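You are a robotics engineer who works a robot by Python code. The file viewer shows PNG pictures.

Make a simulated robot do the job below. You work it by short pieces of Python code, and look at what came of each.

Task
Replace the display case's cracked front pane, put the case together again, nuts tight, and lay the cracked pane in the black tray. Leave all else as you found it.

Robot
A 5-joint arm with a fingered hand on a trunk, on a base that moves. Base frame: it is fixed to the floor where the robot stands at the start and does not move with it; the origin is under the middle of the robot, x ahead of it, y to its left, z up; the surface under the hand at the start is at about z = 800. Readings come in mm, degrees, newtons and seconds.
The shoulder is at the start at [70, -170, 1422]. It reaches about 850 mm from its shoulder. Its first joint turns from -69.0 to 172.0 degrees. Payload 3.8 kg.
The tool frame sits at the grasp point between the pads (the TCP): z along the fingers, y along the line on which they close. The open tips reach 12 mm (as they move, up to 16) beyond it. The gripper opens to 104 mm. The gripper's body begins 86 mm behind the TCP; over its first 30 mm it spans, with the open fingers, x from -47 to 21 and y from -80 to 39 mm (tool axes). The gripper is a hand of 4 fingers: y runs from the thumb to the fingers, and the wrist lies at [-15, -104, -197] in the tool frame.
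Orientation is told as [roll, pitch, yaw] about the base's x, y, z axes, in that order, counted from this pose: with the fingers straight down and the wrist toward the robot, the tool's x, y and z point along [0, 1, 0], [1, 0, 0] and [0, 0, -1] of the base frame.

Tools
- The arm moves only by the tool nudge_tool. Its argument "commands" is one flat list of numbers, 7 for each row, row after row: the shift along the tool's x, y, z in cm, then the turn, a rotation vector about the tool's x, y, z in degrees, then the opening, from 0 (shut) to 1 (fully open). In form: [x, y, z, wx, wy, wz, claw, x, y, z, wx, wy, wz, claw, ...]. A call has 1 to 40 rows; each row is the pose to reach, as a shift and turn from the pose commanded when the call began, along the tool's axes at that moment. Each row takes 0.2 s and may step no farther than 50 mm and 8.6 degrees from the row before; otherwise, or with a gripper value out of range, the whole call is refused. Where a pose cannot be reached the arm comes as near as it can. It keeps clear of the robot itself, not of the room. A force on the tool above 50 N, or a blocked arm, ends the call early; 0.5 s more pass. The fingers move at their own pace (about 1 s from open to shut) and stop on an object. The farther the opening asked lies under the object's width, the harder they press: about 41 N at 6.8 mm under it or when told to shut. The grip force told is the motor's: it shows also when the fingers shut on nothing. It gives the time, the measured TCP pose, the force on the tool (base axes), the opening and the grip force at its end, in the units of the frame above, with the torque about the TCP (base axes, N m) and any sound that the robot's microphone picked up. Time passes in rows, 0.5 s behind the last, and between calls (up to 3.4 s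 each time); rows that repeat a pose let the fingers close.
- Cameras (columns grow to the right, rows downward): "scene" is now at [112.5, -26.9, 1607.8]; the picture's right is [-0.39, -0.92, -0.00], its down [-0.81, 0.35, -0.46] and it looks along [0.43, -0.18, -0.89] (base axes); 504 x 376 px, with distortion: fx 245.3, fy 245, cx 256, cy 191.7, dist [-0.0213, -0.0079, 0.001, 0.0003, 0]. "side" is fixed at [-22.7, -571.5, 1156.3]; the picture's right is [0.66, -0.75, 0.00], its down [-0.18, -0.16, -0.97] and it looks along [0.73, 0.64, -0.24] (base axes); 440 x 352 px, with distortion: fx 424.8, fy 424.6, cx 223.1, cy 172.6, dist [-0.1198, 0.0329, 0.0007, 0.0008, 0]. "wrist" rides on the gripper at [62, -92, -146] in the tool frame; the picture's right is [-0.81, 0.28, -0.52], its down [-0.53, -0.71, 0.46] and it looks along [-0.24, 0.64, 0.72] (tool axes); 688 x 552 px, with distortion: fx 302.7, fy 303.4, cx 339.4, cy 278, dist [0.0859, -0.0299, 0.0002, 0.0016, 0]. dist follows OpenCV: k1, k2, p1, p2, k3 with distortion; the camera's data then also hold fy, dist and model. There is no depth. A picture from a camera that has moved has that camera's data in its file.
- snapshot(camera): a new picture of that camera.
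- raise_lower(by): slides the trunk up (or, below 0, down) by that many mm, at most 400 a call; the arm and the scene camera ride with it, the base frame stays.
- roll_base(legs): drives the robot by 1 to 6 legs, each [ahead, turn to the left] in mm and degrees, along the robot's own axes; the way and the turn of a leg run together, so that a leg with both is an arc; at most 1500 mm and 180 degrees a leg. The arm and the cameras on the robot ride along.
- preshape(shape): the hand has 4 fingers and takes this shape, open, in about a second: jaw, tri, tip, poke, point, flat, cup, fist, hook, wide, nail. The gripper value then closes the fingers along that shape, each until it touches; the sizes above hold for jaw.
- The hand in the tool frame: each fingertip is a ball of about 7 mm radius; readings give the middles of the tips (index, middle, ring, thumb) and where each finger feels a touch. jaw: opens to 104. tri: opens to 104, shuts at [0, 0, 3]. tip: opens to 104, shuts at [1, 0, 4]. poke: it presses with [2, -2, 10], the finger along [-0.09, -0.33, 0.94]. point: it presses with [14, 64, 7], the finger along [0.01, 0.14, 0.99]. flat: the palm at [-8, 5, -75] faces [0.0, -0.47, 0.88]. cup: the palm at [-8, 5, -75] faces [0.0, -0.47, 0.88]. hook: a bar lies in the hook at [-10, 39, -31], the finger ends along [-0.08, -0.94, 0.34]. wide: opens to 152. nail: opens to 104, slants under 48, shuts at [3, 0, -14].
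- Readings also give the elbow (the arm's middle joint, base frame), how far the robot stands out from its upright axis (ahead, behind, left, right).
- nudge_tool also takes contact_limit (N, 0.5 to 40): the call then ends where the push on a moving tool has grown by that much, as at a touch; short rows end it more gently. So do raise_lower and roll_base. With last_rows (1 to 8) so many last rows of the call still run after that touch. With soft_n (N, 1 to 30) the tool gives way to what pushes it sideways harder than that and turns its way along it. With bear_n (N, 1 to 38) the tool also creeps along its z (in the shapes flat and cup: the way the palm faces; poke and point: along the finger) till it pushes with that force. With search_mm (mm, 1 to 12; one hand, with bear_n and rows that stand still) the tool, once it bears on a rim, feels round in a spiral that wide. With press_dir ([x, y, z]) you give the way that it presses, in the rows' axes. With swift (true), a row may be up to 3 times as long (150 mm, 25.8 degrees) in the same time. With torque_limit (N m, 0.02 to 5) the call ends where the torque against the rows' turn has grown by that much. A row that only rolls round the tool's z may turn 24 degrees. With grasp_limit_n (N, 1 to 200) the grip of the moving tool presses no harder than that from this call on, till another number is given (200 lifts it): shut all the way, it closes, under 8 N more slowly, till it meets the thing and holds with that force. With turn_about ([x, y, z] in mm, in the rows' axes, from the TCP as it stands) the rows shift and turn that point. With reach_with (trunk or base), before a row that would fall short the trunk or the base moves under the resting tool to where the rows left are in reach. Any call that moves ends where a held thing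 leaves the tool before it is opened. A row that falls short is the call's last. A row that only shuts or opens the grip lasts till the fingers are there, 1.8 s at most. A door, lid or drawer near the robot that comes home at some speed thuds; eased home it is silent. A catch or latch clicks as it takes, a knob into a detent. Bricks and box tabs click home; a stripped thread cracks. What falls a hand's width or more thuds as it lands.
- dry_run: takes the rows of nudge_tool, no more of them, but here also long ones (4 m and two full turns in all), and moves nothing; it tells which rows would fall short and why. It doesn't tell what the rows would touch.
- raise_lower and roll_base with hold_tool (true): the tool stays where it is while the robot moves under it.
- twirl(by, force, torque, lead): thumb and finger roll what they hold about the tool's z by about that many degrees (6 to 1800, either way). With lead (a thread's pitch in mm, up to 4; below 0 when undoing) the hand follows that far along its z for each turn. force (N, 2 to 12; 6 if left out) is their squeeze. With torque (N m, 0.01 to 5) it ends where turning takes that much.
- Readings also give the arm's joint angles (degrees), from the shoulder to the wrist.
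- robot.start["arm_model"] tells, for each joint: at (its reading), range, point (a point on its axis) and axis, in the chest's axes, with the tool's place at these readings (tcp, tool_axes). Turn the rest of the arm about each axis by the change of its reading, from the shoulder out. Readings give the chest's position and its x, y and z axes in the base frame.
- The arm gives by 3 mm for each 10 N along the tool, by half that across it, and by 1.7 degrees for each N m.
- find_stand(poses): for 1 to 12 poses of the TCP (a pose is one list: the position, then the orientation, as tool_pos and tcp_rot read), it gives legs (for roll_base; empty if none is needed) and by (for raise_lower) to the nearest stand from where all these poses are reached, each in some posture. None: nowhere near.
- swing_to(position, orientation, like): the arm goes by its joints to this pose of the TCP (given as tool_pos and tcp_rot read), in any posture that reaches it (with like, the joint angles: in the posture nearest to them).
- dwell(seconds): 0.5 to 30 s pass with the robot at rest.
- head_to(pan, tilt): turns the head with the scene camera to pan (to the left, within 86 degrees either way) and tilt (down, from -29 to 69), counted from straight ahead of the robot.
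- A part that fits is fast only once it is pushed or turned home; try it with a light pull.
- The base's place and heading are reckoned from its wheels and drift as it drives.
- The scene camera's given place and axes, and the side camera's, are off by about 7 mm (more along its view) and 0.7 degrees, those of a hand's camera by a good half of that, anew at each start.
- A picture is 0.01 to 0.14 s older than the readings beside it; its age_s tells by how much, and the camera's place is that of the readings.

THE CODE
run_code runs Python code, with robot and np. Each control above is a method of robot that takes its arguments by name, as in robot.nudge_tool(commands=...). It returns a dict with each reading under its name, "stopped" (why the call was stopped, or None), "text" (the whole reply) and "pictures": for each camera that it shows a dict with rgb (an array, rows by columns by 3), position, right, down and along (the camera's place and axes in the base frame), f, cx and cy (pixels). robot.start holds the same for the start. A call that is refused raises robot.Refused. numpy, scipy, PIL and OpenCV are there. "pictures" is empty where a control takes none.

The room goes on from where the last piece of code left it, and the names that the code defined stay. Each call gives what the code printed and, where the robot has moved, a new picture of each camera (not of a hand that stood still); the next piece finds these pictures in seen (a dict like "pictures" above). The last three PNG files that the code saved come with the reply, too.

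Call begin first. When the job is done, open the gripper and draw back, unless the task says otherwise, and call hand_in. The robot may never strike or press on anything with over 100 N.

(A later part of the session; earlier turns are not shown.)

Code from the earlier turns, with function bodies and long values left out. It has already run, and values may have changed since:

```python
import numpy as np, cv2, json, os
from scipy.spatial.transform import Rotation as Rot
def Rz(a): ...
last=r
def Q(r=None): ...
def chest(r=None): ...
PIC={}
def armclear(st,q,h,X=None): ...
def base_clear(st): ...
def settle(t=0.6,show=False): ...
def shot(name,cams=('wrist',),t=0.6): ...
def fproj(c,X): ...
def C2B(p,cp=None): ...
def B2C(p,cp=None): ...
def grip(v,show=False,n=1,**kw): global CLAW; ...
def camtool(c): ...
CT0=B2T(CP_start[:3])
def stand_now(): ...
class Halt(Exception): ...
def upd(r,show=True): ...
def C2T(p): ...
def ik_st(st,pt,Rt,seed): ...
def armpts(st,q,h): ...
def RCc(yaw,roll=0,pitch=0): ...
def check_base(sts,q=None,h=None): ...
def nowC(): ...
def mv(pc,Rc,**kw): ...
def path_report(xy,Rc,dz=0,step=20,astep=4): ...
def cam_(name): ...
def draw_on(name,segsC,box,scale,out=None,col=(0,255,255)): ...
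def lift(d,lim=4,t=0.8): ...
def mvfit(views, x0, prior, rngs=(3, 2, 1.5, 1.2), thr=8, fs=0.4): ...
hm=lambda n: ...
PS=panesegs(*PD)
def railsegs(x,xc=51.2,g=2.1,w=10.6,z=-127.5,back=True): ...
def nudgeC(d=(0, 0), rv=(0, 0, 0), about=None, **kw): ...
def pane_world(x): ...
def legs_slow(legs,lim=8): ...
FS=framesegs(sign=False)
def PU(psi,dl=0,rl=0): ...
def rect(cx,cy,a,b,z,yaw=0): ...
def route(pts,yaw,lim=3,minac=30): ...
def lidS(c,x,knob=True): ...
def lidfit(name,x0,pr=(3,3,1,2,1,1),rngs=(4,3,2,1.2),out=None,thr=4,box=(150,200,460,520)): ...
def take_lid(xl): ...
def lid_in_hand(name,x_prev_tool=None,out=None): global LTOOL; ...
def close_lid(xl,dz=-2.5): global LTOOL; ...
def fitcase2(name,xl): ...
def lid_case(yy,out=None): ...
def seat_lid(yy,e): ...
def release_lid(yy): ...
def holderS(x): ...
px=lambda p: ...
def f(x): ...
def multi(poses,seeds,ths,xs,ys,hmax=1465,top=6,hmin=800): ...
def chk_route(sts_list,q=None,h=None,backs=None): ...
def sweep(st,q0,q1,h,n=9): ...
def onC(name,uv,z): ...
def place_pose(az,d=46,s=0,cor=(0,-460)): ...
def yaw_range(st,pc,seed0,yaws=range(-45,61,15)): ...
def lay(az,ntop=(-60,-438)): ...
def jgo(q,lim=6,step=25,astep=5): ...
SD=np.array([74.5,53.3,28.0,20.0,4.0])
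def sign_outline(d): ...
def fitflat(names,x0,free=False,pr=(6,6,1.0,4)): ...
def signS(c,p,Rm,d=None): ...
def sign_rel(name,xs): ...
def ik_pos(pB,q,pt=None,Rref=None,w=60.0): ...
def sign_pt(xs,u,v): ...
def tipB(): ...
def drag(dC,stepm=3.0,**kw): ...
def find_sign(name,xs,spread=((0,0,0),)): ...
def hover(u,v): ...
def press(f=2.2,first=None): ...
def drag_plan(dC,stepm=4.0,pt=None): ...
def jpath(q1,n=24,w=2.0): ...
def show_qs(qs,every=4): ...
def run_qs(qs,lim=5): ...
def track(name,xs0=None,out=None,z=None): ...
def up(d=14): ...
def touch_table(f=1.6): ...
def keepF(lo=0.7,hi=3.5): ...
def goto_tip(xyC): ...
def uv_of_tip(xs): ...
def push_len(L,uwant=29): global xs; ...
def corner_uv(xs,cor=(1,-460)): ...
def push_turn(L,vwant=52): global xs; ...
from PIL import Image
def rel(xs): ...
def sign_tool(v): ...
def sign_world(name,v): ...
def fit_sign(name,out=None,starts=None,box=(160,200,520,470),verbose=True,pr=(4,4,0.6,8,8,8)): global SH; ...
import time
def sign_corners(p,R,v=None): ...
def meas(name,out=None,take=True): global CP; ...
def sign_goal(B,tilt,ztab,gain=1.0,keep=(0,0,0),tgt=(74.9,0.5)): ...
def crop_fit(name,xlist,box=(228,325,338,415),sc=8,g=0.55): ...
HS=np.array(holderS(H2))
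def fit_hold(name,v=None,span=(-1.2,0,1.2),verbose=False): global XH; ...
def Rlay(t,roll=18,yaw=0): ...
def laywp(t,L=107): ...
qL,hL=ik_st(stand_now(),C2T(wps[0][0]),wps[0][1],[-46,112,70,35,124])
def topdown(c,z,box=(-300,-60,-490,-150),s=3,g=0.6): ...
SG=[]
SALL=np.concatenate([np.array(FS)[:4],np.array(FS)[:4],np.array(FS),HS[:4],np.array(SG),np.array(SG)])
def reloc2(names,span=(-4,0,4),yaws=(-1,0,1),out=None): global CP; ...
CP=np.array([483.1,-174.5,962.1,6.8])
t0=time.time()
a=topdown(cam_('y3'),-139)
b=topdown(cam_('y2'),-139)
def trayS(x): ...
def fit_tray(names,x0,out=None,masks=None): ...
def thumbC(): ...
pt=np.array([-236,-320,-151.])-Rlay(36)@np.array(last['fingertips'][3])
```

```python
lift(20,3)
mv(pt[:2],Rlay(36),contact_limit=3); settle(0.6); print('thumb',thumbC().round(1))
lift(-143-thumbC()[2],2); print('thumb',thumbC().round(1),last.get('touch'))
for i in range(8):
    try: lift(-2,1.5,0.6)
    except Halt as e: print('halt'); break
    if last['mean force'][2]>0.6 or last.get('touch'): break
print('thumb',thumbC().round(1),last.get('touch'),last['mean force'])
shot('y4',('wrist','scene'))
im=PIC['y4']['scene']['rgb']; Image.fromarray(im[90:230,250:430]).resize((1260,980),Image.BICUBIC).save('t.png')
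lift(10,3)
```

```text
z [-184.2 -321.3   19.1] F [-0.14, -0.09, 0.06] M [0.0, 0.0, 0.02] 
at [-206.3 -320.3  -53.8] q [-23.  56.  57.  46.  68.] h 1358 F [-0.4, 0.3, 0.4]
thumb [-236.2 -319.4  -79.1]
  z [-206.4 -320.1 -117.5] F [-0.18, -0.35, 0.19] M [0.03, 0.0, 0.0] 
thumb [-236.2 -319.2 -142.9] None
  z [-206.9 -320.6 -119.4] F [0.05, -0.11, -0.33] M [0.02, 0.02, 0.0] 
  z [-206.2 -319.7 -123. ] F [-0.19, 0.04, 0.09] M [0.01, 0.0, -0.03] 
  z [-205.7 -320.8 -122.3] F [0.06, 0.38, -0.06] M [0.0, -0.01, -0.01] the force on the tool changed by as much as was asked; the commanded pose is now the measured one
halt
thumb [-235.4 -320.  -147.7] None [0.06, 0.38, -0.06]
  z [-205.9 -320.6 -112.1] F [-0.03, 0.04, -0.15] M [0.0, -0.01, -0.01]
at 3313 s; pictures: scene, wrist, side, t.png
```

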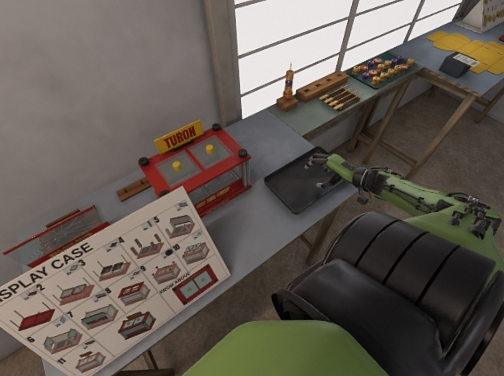

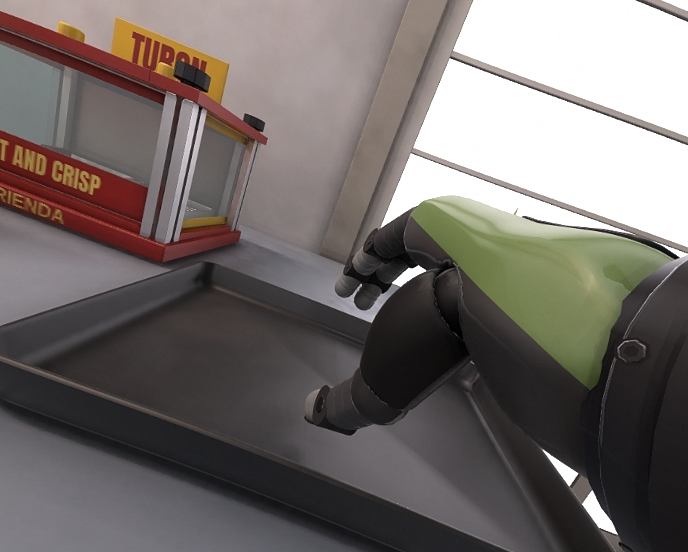

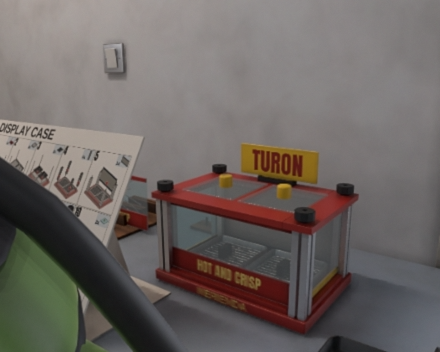

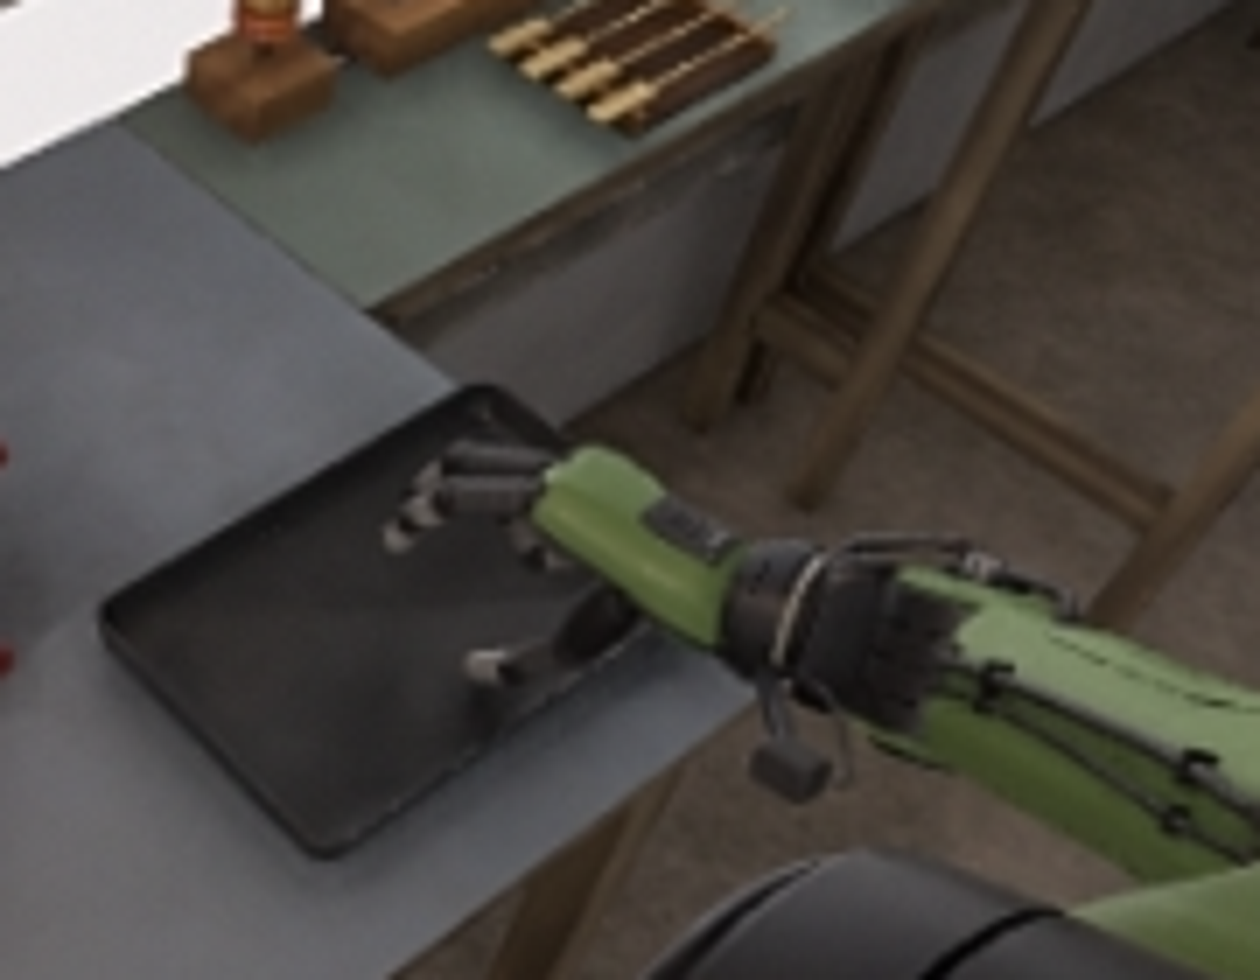

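```python
lift(40,3)
ims=[]
for o in (0.6,0.8,1.0):
    grip(o); settle(0.5); nm='y5_%d'%(o*10); shot(nm,('wrist','scene'))
    c=cam_(nm); p,R=camtool(c); tip=np.array(last['fingertips'][3]); print(o,last['fingertips'])
    box=(280,350,420,490); sc=4
    im=(255*(c['rgb']/255.)**0.55).astype(np.uint8)[box[1]:box[3],box[0]:box[2]]
    im=np.ascontiguousarray(cv2.resize(im,None,fx=sc,fy=sc,interpolation=cv2.INTER_CUBIC))
    for fl,col in ((0,(255,0,0)),(15,(255,255,0)),(30,(0,255,0)),(45,(0,255,255))):
        d=np.array([0,np.sin(np.radians(fl)),np.cos(np.radians(fl))])
        P=np.array([tip+[8,0,0]-s*d for s in (0,10,20,30)])@R.T+p
        uv=(fproj(c,P)-box[:2]+0.5)*sc
        for u in uv: cv2.circle(im,(int(u[0]),int(u[1])),2,col,-1)
    u=(fproj(c,(R@tip+p)[None])[0]-box[:2]+0.5)*sc; cv2.circle(im,(int(u[0]),int(u[1])),3,(255,0,255),-1)
    s_=PIC[nm]['scene']['rgb']; 
    ims.append(np.vstack([im,cv2.resize((255*(s_/255.)**0.6).astype(np.uint8)[135:215,295:375],(560,560),interpolation=cv2.INTER_CUBIC)]))
Image.fromarray(np.hstack(ims)).save('t.png')
```

```text
z [-206.8 -322.1  -73.5] F [0.48, -0.16, 0.04] M [-0.01, 0.03, -0.01] 
0.6 [[7.7, 37.7, 3.8], [-9.1, 38.1, 4.1], [-24.4, -6.9, -54.9], [-0.4, -39.0, 3.2]]
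0.8 [[7.8, 47.9, 4.0], [-7.3, 48.4, 3.8], [-24.4, -6.9, -54.9], [-0.1, -50.1, 3.1]]
1.0 [[8.7, 58.5, 3.2], [-8.7, 58.8, 3.8], [-24.4, -6.9, -54.9], [0.7, -59.5, 1.2]]
at 3327 s; pictures: scene, wrist, side, t.png
```

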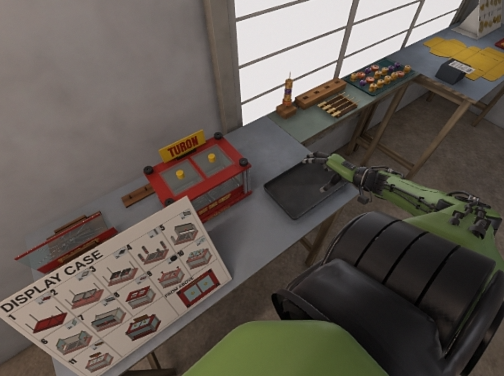

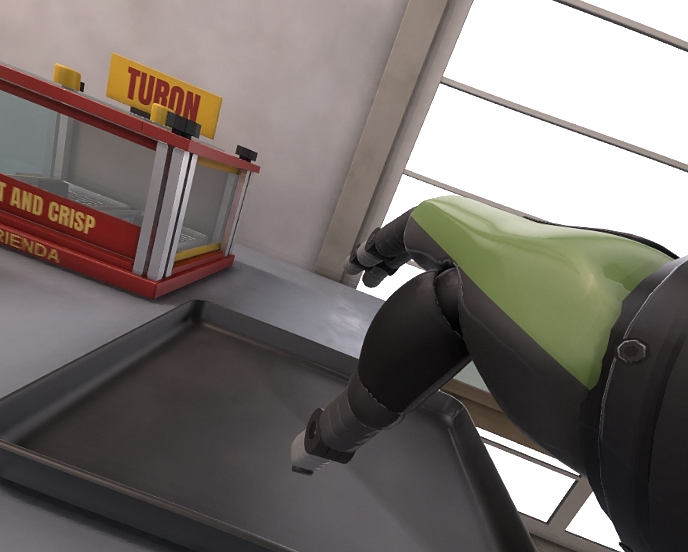

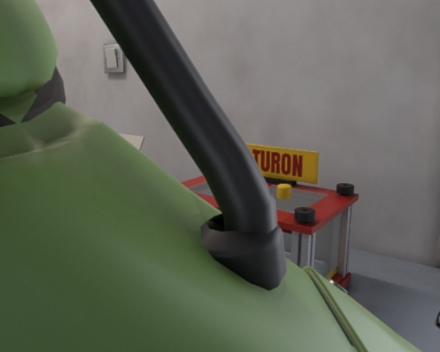

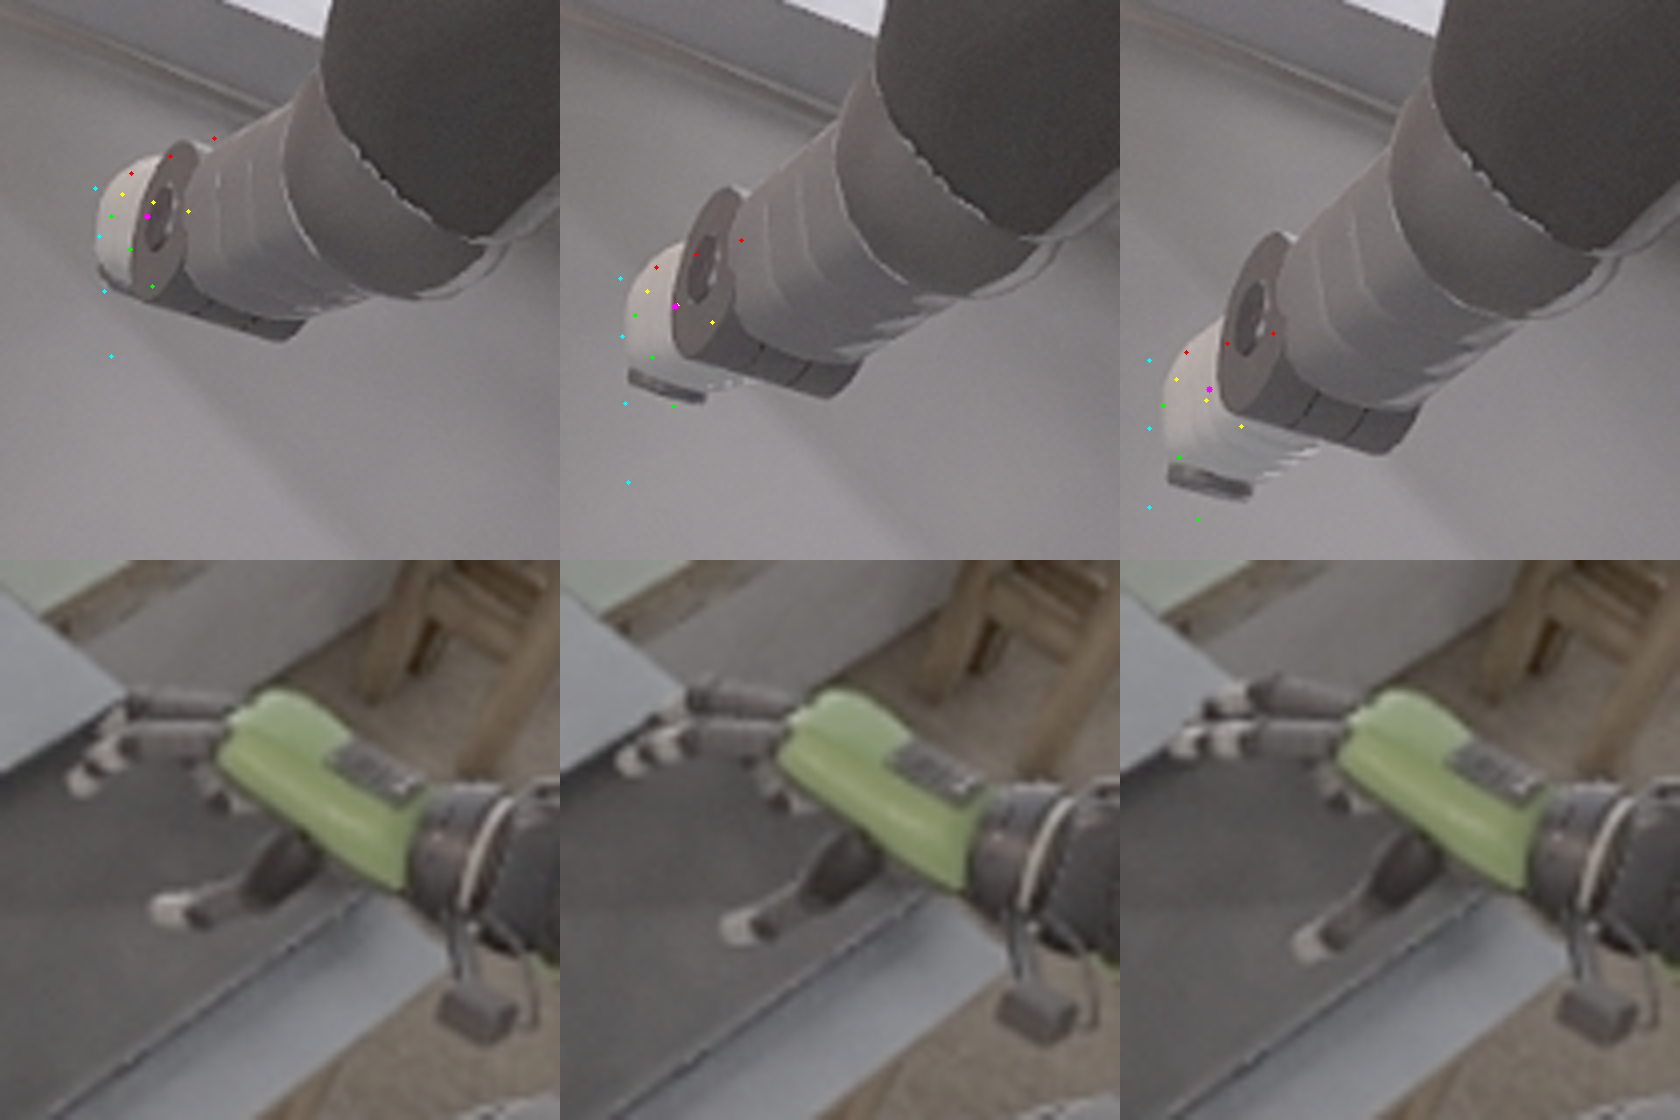

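```python
grip(0.3)
lift(1474-chest()[0][2],4)
sweep(stand_now(),Q(),qL,chest()[0][2])
jgo(qL)
def route_legs(pts,heads,st0=None):
    # pts: list of (x,y,back); final heading
    st=np.array(stand_now() if st0 is None else st0,float); legs=[]; sts=[st.copy()]
    for x,y,back in pts:
        d=np.array([x,y])-st[:2]; L=np.linalg.norm(d); a=np.degrees(np.arctan2(d[1],d[0]))+(180 if back else 0)
        t=(a-st[2]+180)%360-180
        legs+=[[0,t],[-L if back else L,0]]
        sts+=[st+[0,0,t*u] for u in np.linspace(0,1,10)]; st=st+[0,0,t]
        sts+=[st+np.r_[d*u,0] for u in np.linspace(0,1,10)]; st=st+np.r_[d,0]
    t=(heads-st[2]+180)%360-180; legs.append([0,t]); sts+=[st+[0,0,t*u] for u in np.linspace(0,1,10)]
    return legs,sts
legs,sts=route_legs([(-295,-61,1),(-210,258,0)],27)
print(np.round(legs,1)); check_base(sts)
ap=np.array([[armpts(s,Q(),chest()[0][2])[k] for k in ('el','wr','tcp','cam')] for s in sts]).reshape(-1,3)+CT0
print(ap.min(0).round(),ap.max(0).round())
```

```text
z [-205.9 -320.1   63.6] F [0.13, 0.03, -0.04] M [-0.04, 0.0, -0.03] 
el min [-572. -306.  329.] max [-415. -254.  578.]
wr min [-399. -447.  151.] max [-199. -383.  424.]
tcp min [-207. -366.   64.] max [ -95. -306.  242.]
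cam min [-373. -357.  139.] max [-186. -293.  400.]
tcp [[-207.0, -320.0, 64.0], [-202.0, -342.0, 93.0], [-194.0, -357.0, 123.0], [-183.0, -365.0, 151.0], [-168.0, -366.0, 177.0], [-151.0, -360.0, 199.0], [-133.0, -348.0, 218.0], [-114.0, -330.0, 232.0], [-95.0, -306.0, 242.0]]
t 3351.5 pos [425.6, -487.4, 1201.6] rot [17.9, -0.3, 7.6] F [-0.2, 0.2, 0.0] w 31.0 g 0.0 q [-46.0, 110.9, 70.7, 32.6, 124.5] h 1475.7 base [-153.4, -55.2, 10.1]  
q [-46.  110.9  70.7  32.6 124.5] tcp [ -96. -308.  239.] h 1475.7 F [0.06, -0.04, 0.42]
[[   0.     7.5]
 [-162.6    0. ]
 [   0.    64.5]
 [ 330.1    0. ]
 [   0.   -48.1]]
base clear 55 arm-sheet [409. 274. 174. 256. 117.] max C x 32 low z 239
[ -31. -609. 1201.] [ 517.  601. 1539.]
at 3352 s; pictures: scene, wrist, side
```

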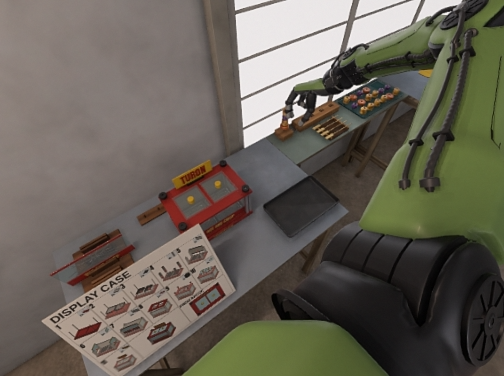

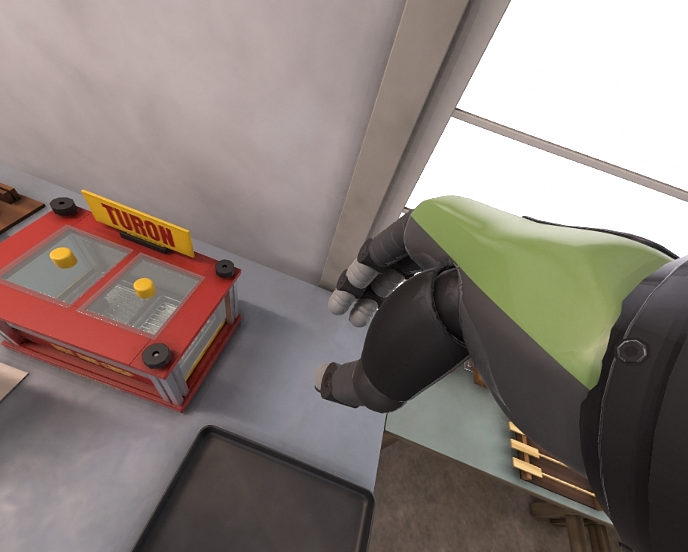

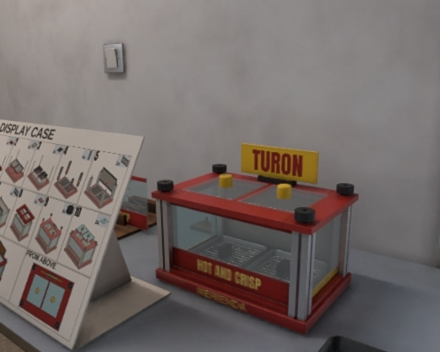

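```python
r=robot.roll_base(legs=[[float(a),float(b)] for a,b in legs]); upd(r); settle(1.0); print(stand_now(),nowC()[0])
r=robot.head_to(pan=-25,tilt=55); upd(r,False)
shot('z0',('wrist','scene'))
draw_on('z0',SALL,(0,0,688,552),2,'t.png')
```

```text
t 3361.2 pos [442.1, 76.1, 1202.3] rot [18.2, 0.1, 32.5] F [0.2, -0.4, -0.7] w 31.0 g 0.1 q [-46.1, 111.0, 70.5, 33.1, 124.8] h 1477.5 base [-270.4, 223.2, 35.2]  
[-211.24  258.76   28.07] [ -9.81 249.85 240.4 ]
at 3364 s; pictures: scene, wrist, side, t.png
```

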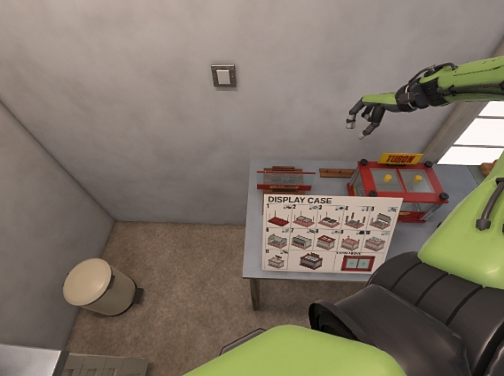

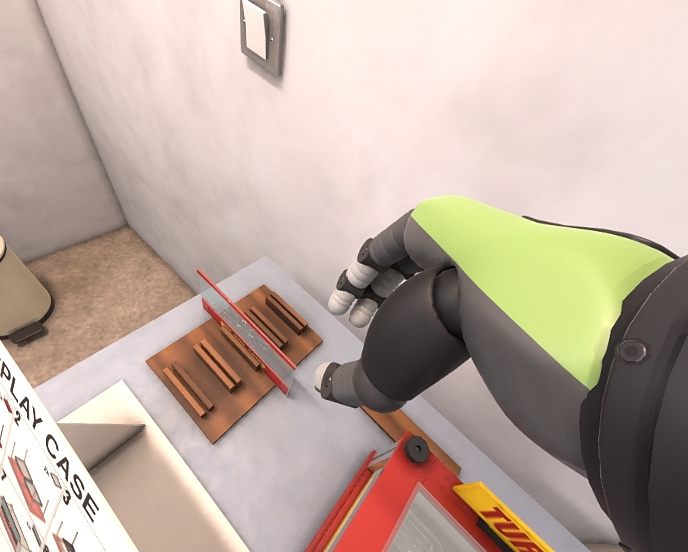

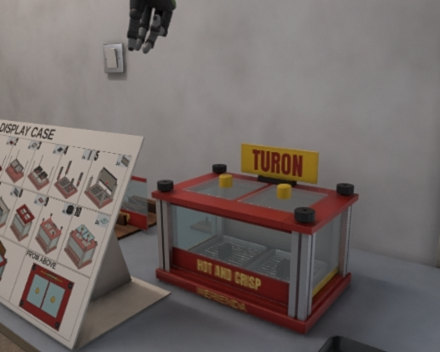

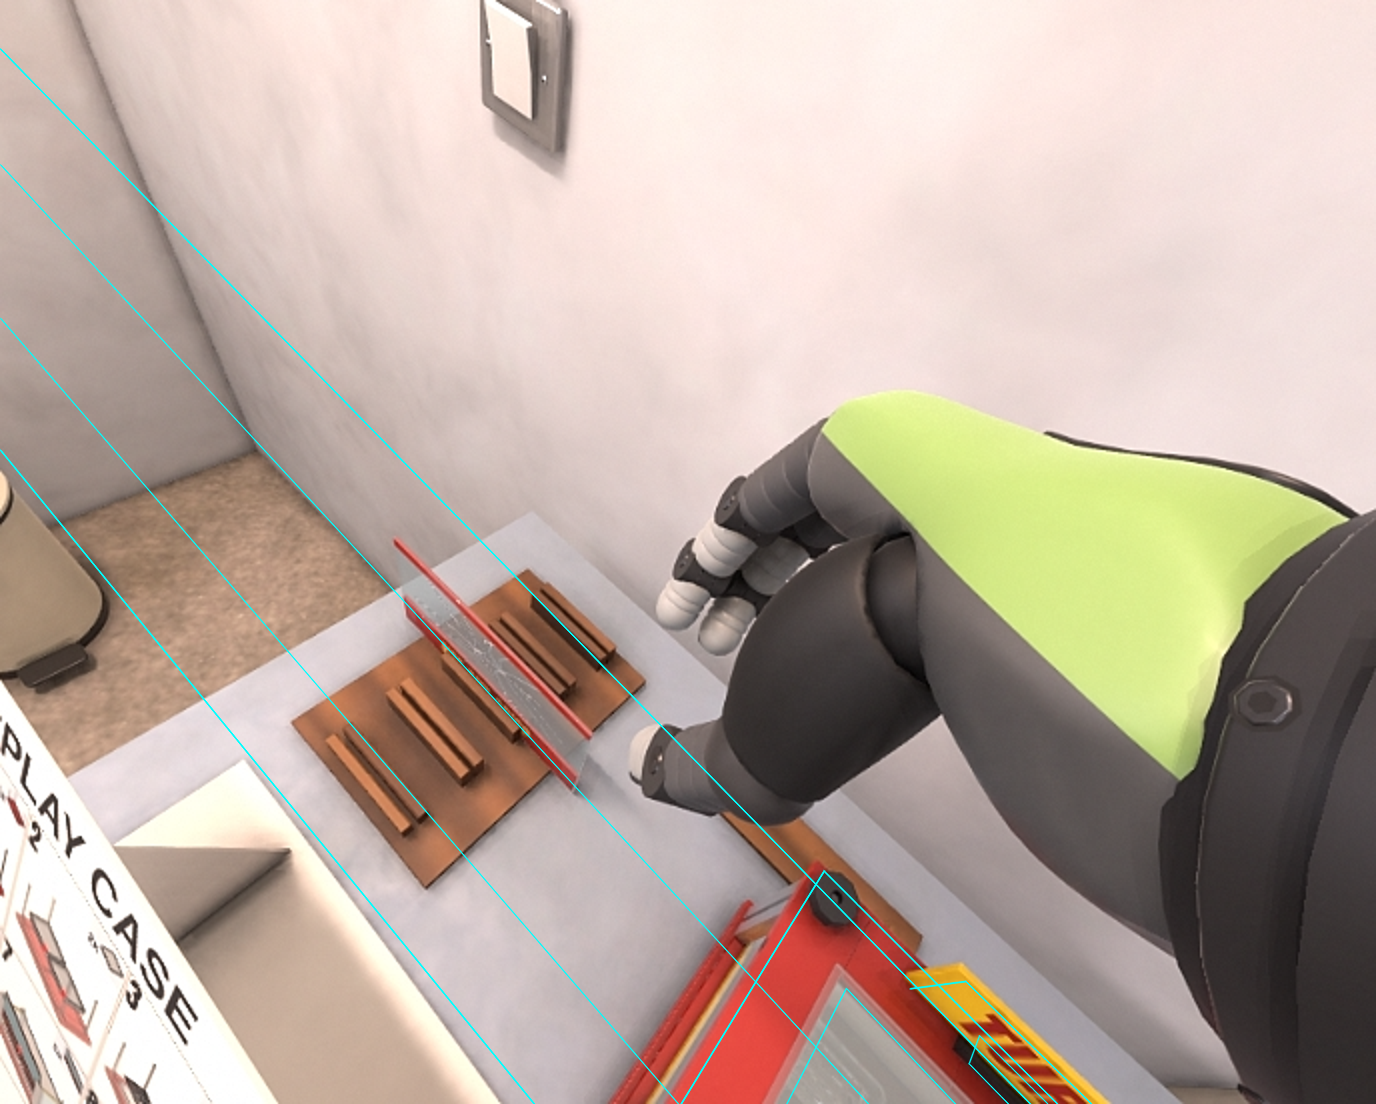

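```python
RKS=B2C(railsegs([0,0,0],back=False).reshape(-1,3)).reshape(-1,2,3)
print(RKS.round(1).tolist())
PNC=np.array(PS)+[51.2,420.6,-34.5]
LEFT=np.array([[[91.1,140.7,0],[-91.1,140.7,0]],[[91.1,140.7,0],[91.1,60,0]],[[50,99.7,0],[-50,99.7,0]],[[50,99.7,0],[50,9.6,0]]],float)
def reloc3(name,S,span=(-10,-5,0,5,10),yaws=(-0.7,0,0.7),out=None):
    global CP
    views=[(cam_(name),lambda x: S@Rz(x[3]).T+x[:3],hm(name))]
    best=None
    for dx in span:
        for dy in span:
            for da in yaws:
                x0=np.r_[CP[0]+dx,CP[1]+dy,961.5,CP[3]+da]
                x,med,E,sd=mvfit(views,x0,(5,5,0.7,1.0),rngs=(3,2,1.2))
                n=sum(len(e) for e in E); sc=n*np.exp(-med/0.6)
                if best is None or sc>best[0]: best=(sc,x,med,n)
    print('case',best[1].round(2),'med %.2f'%best[2],best[3],'shift',(best[1]-CP).round(1))
    CP=np.array([best[1][0],best[1][1],962.1,best[1][3]])
    if out: draw_on(name,S,(100,200,520,552),4,out)
reloc3('z0',np.concatenate([LEFT,LEFT,RKS,PNC[:2],PNC[:2]]),out='t.png'); print(stand_now())
```

```text
[[[40.6, 371.2, -127.5], [40.6, 470.0, -127.5]], [[49.1, 371.2, -127.5], [49.1, 470.0, -127.5]], [[40.6, 371.2, -127.5], [49.1, 371.2, -127.5]], [[40.6, 470.0, -127.5], [49.1, 470.0, -127.5]], [[40.6, 371.2, -127.5], [49.1, 371.2, -127.5]], [[40.6, 470.0, -127.5], [49.1, 470.0, -127.5]], [[40.6, 371.2, -127.5], [49.1, 371.2, -127.5]], [[40.6, 470.0, -127.5], [49.1, 470.0, -127.5]]]
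case [ 488.25 -161.75  967.81    7.76] med 0.16 389 shift [4.5 8.1 5.7 0.6]
[-211.44  258.84   27.43]
at 3364 s; pictures: t.png
```

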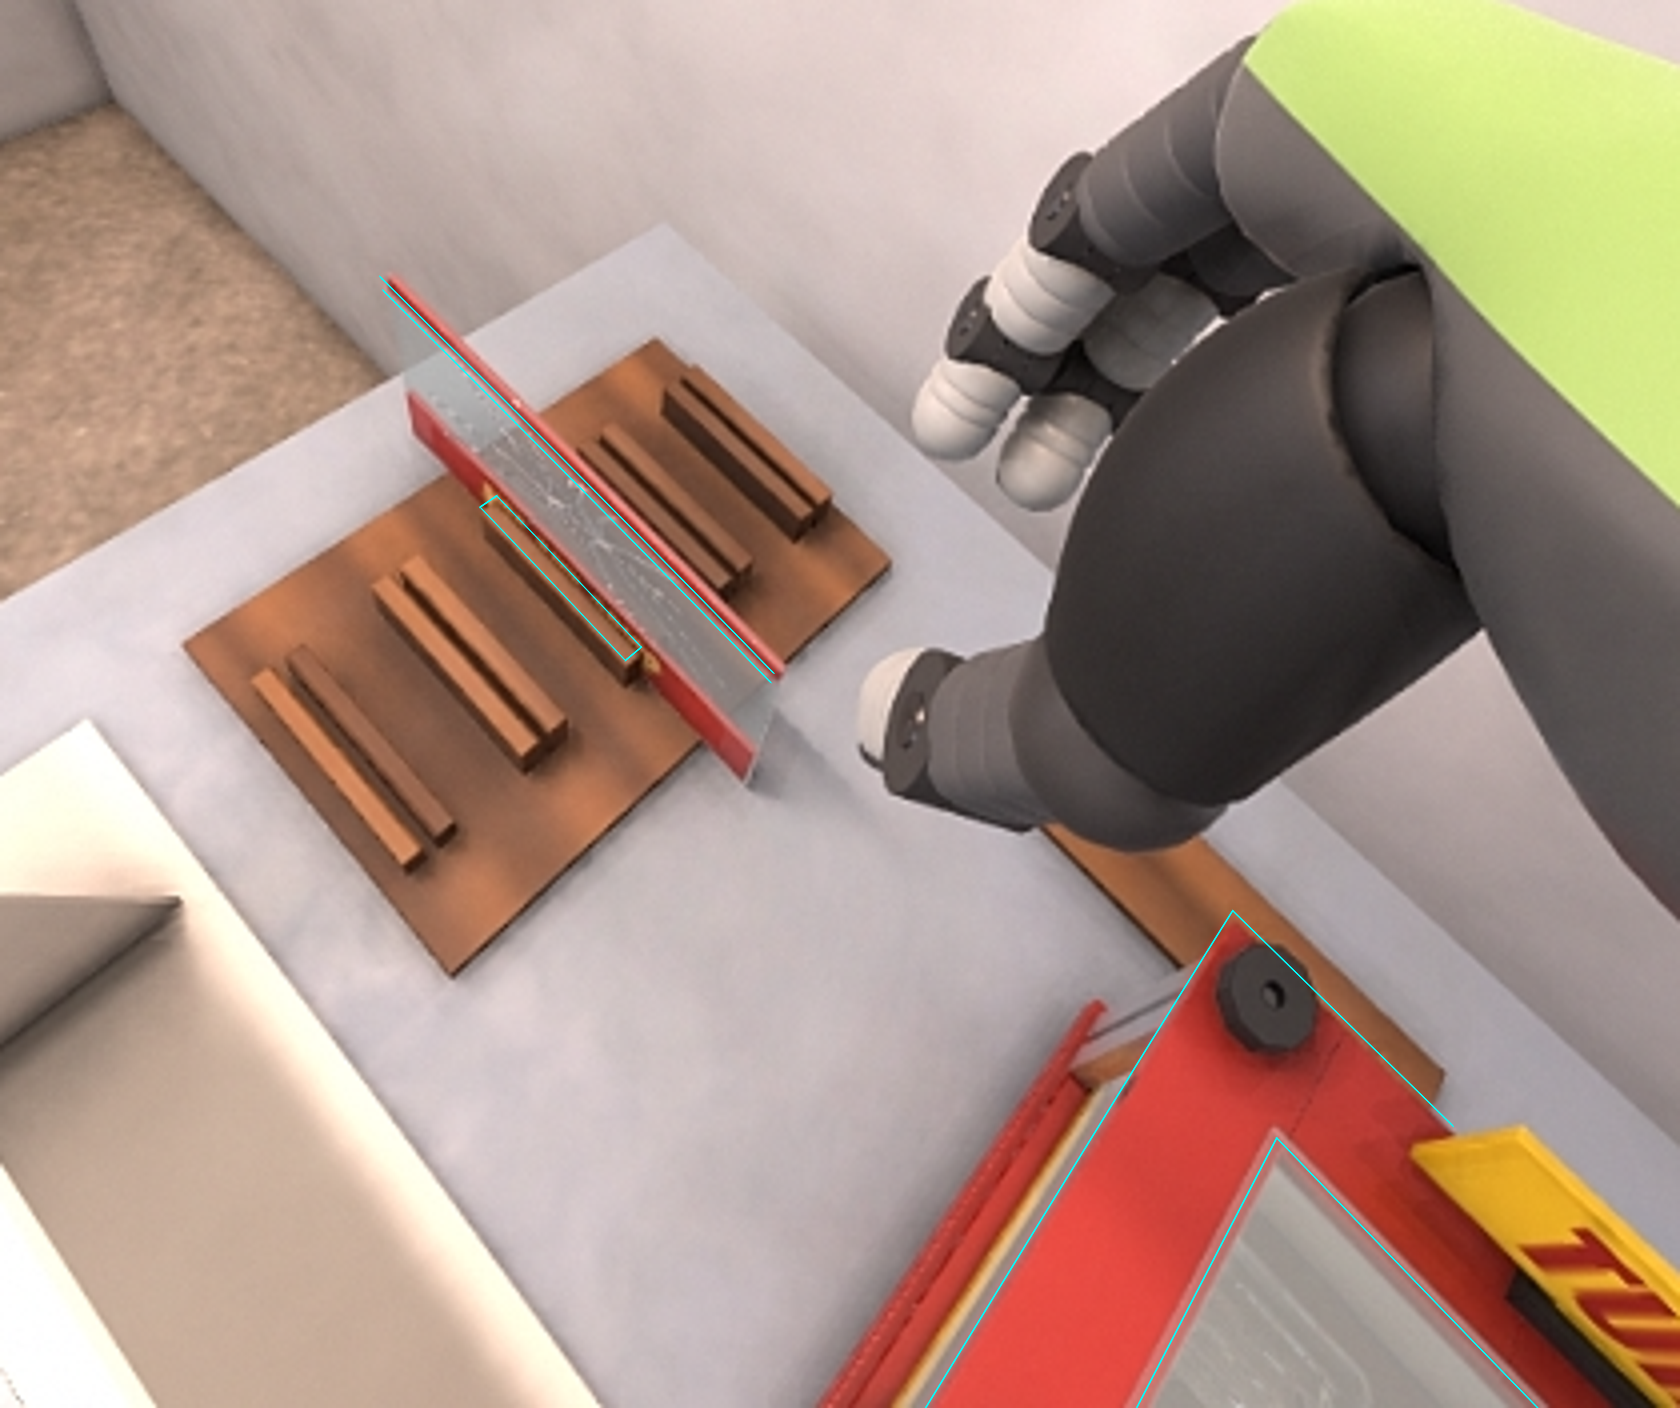

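```python
print(base_clear(np.array([-158,286,27.4])))
legs_slow([[60,0]])
st=stand_now()
qR,hR=ik_st(st,C2T(np.array([51,420,-49.])),RCc(1,18),[-52,133,96,-9,164]); print(qR,hR,armclear(st,qR,hR))
sweep(st,Q(),qR,chest()[0][2])
```

```text
44.80955636036599
stand [-158.8  286.9   27.3] tcp [ 41. 269. 240.] F [-0.42, -0.17, 0.0] w 31.0
[-51.89 132.7   95.04  -8.56 164.17] 1199.5637183704387 [195.68  53.09  59.36  89.61 147.58]
el min [-262.  162.  578.] max [-212.  264.  634.]
wr min [-52. 157. 412.] max [-20. 343. 426.]
tcp min [ 40. 269. 229.] max [ 58. 420. 241.]
cam min [-49. 244. 387.] max [-31. 433. 400.]
tcp [[40.0, 269.0, 241.0], [47.0, 288.0, 240.0], [52.0, 308.0, 239.0], [55.0, 327.0, 238.0], [57.0, 346.0, 236.0], [58.0, 365.0, 235.0], [57.0, 384.0, 233.0], [55.0, 402.0, 231.0], [51.0, 420.0, 229.0]]
at 3366 s; pictures: scene, wrist, side
```

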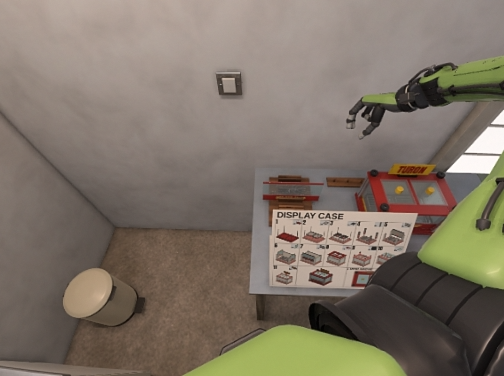

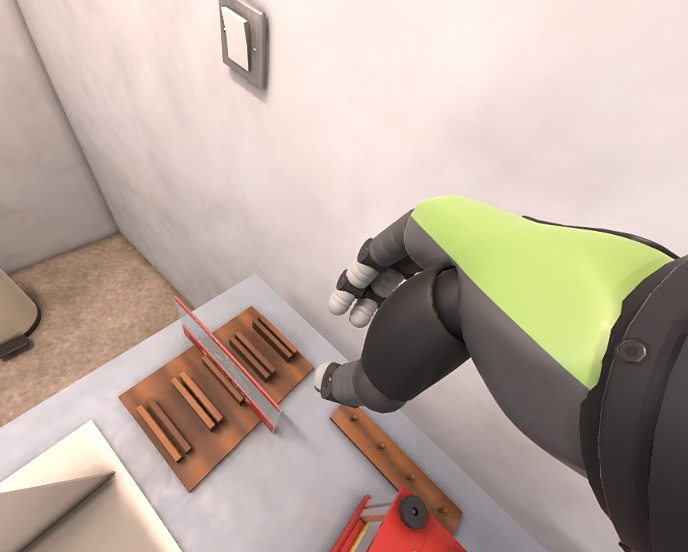

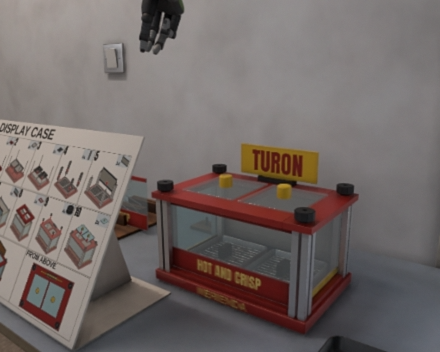

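```python
jgo(qR)
lift(-130,3); shot('z1',('wrist',))
lift(-85,3); shot('z2',('wrist','scene'))
def fit_rackpane(names,x0,out=None,span=(-5,-2.5,0,2.5,5)):
    views=[(cam_(n),pane_world,hm(n)) for n in names]; best=None
    for dx in span:
        for dy in span:
            x,med,E,sd=mvfit(views,np.array(x0)+[dx,dy,0,0,0,0],(5,5,1.0,0.4,1.5,1.0),rngs=(4,3,2,1.2))
            n=sum(len(e) for e in E); sc=n*np.exp(-med/0.5)
            if best is None or sc>best[0]: best=(sc,x,med,n,sd)
    print('pane',best[1].round(2),'med %.2f'%best[2],best[3],best[4].round(2))
    if out: draw_on(names[0],B2C(pane_world(best[1]).reshape(-1,3)).reshape(-1,2,3),(100,200,560,552),3,out)
    return best[1]
XP=fit_rackpane(['z2','z1'],[51.2,420.6,-34.5,0,0,0],'t.png'); print(nowC()[0])
```

```text
t 3373.0 pos [479.3, 262.7, 1189.2] rot [17.7, 0.1, 8.4] F [-0.2, 0.0, -0.5] w 31.0 g 0.1 q [-52.4, 133.2, 95.5, -9.5, 164.9] h 1478.0 base [-218.4, 255.5, 34.9]  
q [-52.3 133.2  95.5  -9.4 164.9] tcp [ 49. 422. 227.] h 1478.0 F [-0.21, 0.06, -0.18]
  z [ 50.1 420.9  97.5] F [-0.07, 0.14, -0.45] M [-0.04, 0.0, 0.02] 
  z [ 48.6 421.6  12.2] F [0.05, -0.08, 0.06] M [0.0, 0.0, 0.01] 
pane [ 53.32 419.58 -34.31  -0.07   1.26   0.01] med 0.07 438 [0.07 0.22 0.16 0.09 0.03 0.04]
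[ 48.59 421.61  12.21]
at 3391 s; pictures: scene, wrist, side, t.png
```

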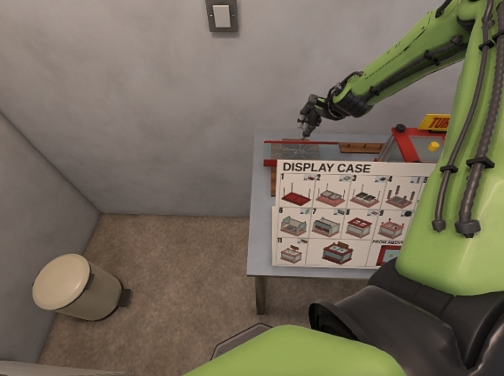

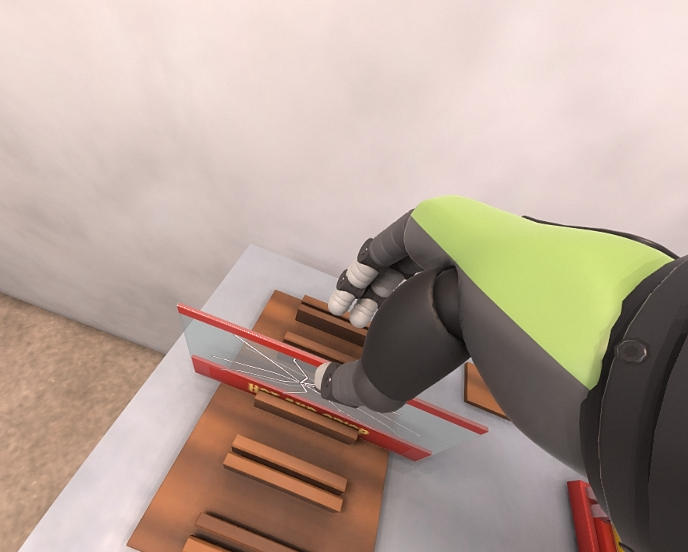

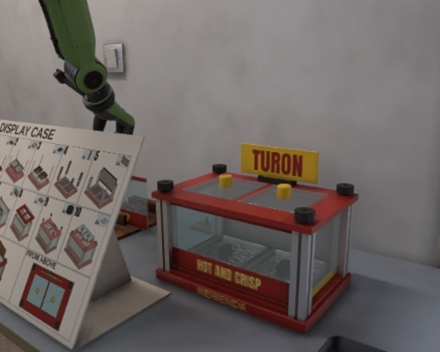

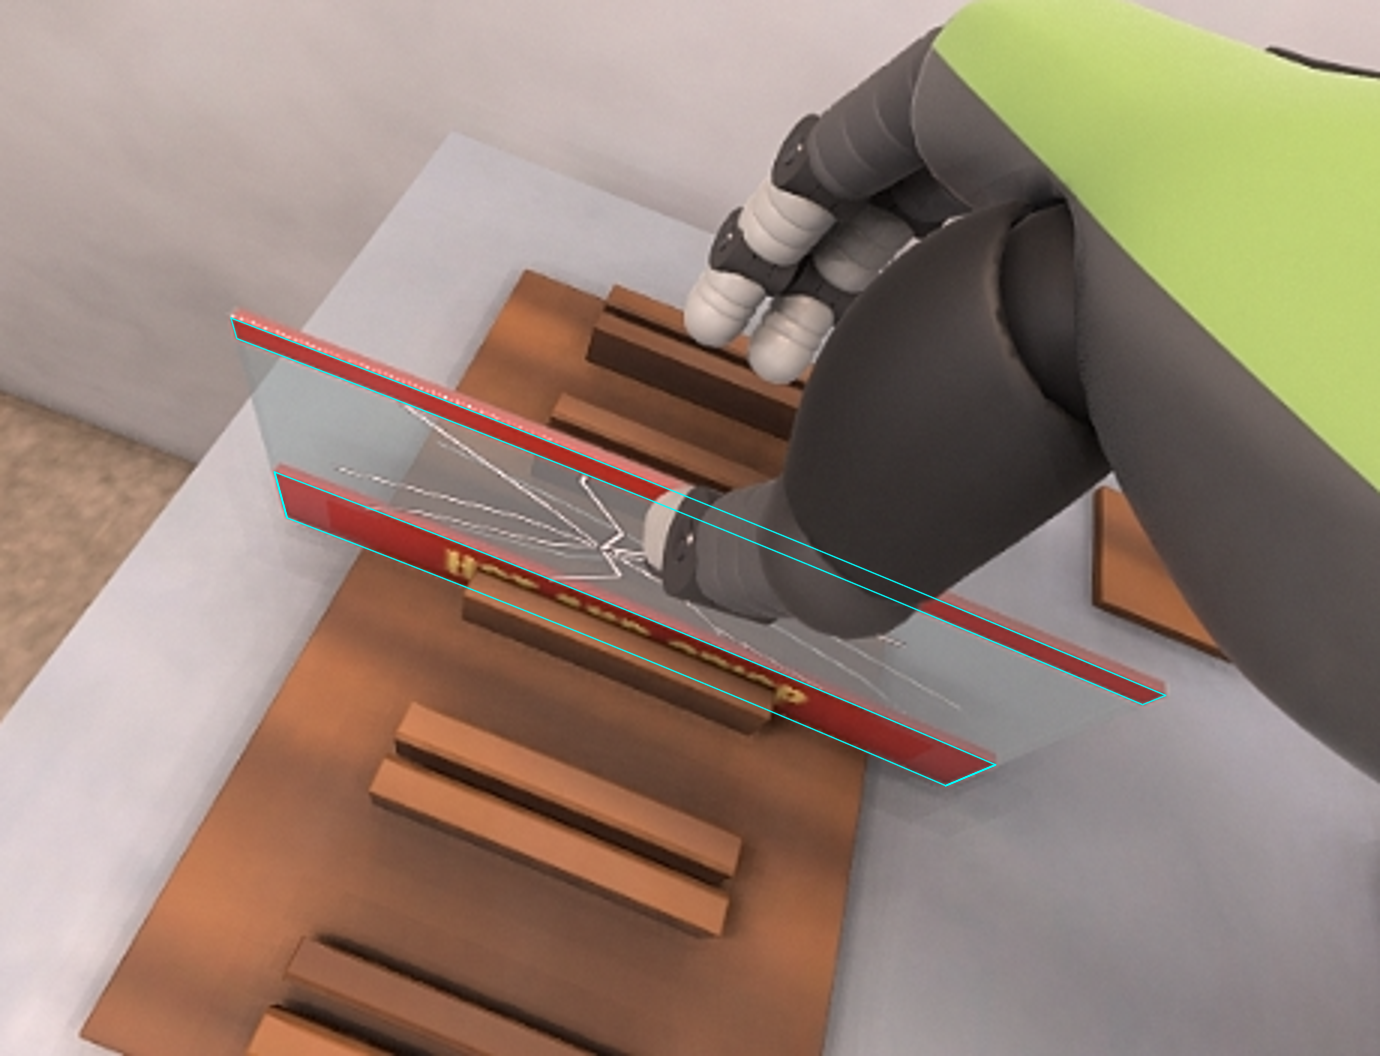

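```python
Rg=RCc(1.5,18)
path_report((52.3,418.5),Rg)
mv((52.3,418.5),Rg,contact_limit=3); settle(0.6); print(nowC()[0])
lift(-25-nowC()[0][2],2.5)
shot('z3',('wrist',)); XP=fit_rackpane(['z3'],XP,span=(0,)); print(nowC()[0]-XP[:3], Rot.from_matrix(nowC()[1]@Rg.T).as_rotvec(degrees=True))
```

```text
path z 12.0 12.0 18.0 18.0 sheet [254.  87.  87. 105. 131.] mg 7 q [-52. 133.  94.  -7. 164.]
at [ 54.2 417.7  17.6] q [-52. 133.  94.  -7. 164.] h 1263 F [-0.3, 0.0, -0.4]
[ 54.1  417.67  17.47]
  z [ 55.2 417.8 -24.7] F [-0.17, 0.3, 0.01] M [-0.02, 0.03, 0.01] 
pane [ 52.82 419.88 -34.37   0.09   1.24  -0.07] med 0.09 190 [0.08 0.25 0.16 0.09 0.04 0.04]
[ 2.38 -2.11  9.64] [-0.01  0.2   0.04]
at 3398 s; pictures: scene, wrist, side
```

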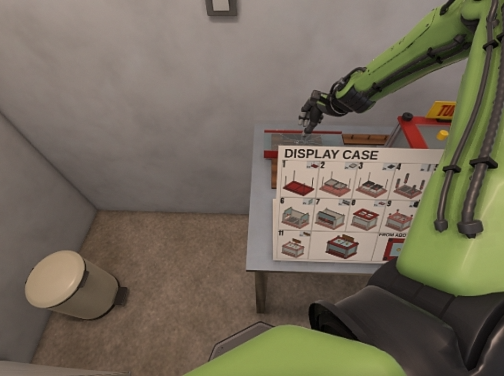

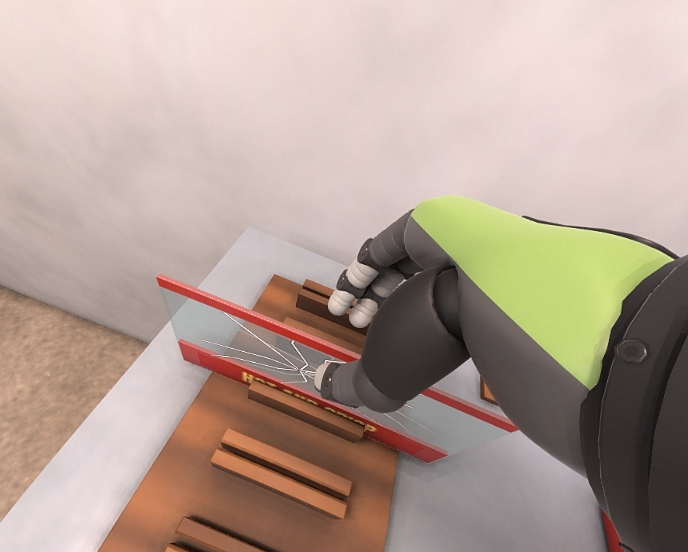

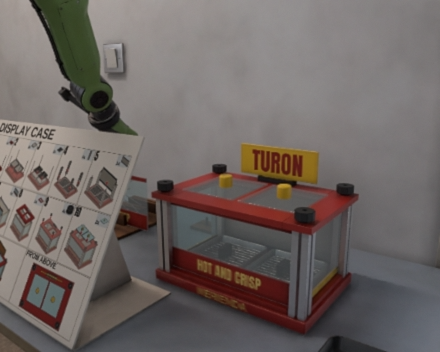

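```python
nudgeC((-2.6,0.6),contact_limit=3); print(nowC()[0])
lift(-48.5-nowC()[0][2],2.5)
e=np.array([51.2,418.8])-nowC()[0][:2]; print(e)
if np.abs(e).max()>1.3:
    nudgeC(tuple(e*0.55),contact_limit=3)
print(nowC()[0], last['mean force'], last.get('touch'))
```

```text
[ 52.05 417.85 -26.48]
  z [ 51.7 417.9 -48.2] F [0.21, 0.0, -0.18] M [-0.01, 0.05, 0.0] 
[-0.48  0.9 ]
[ 51.68 417.9  -48.19] [0.21, 0.0, -0.18] None
at 3403 s; pictures: scene, wrist, side
```

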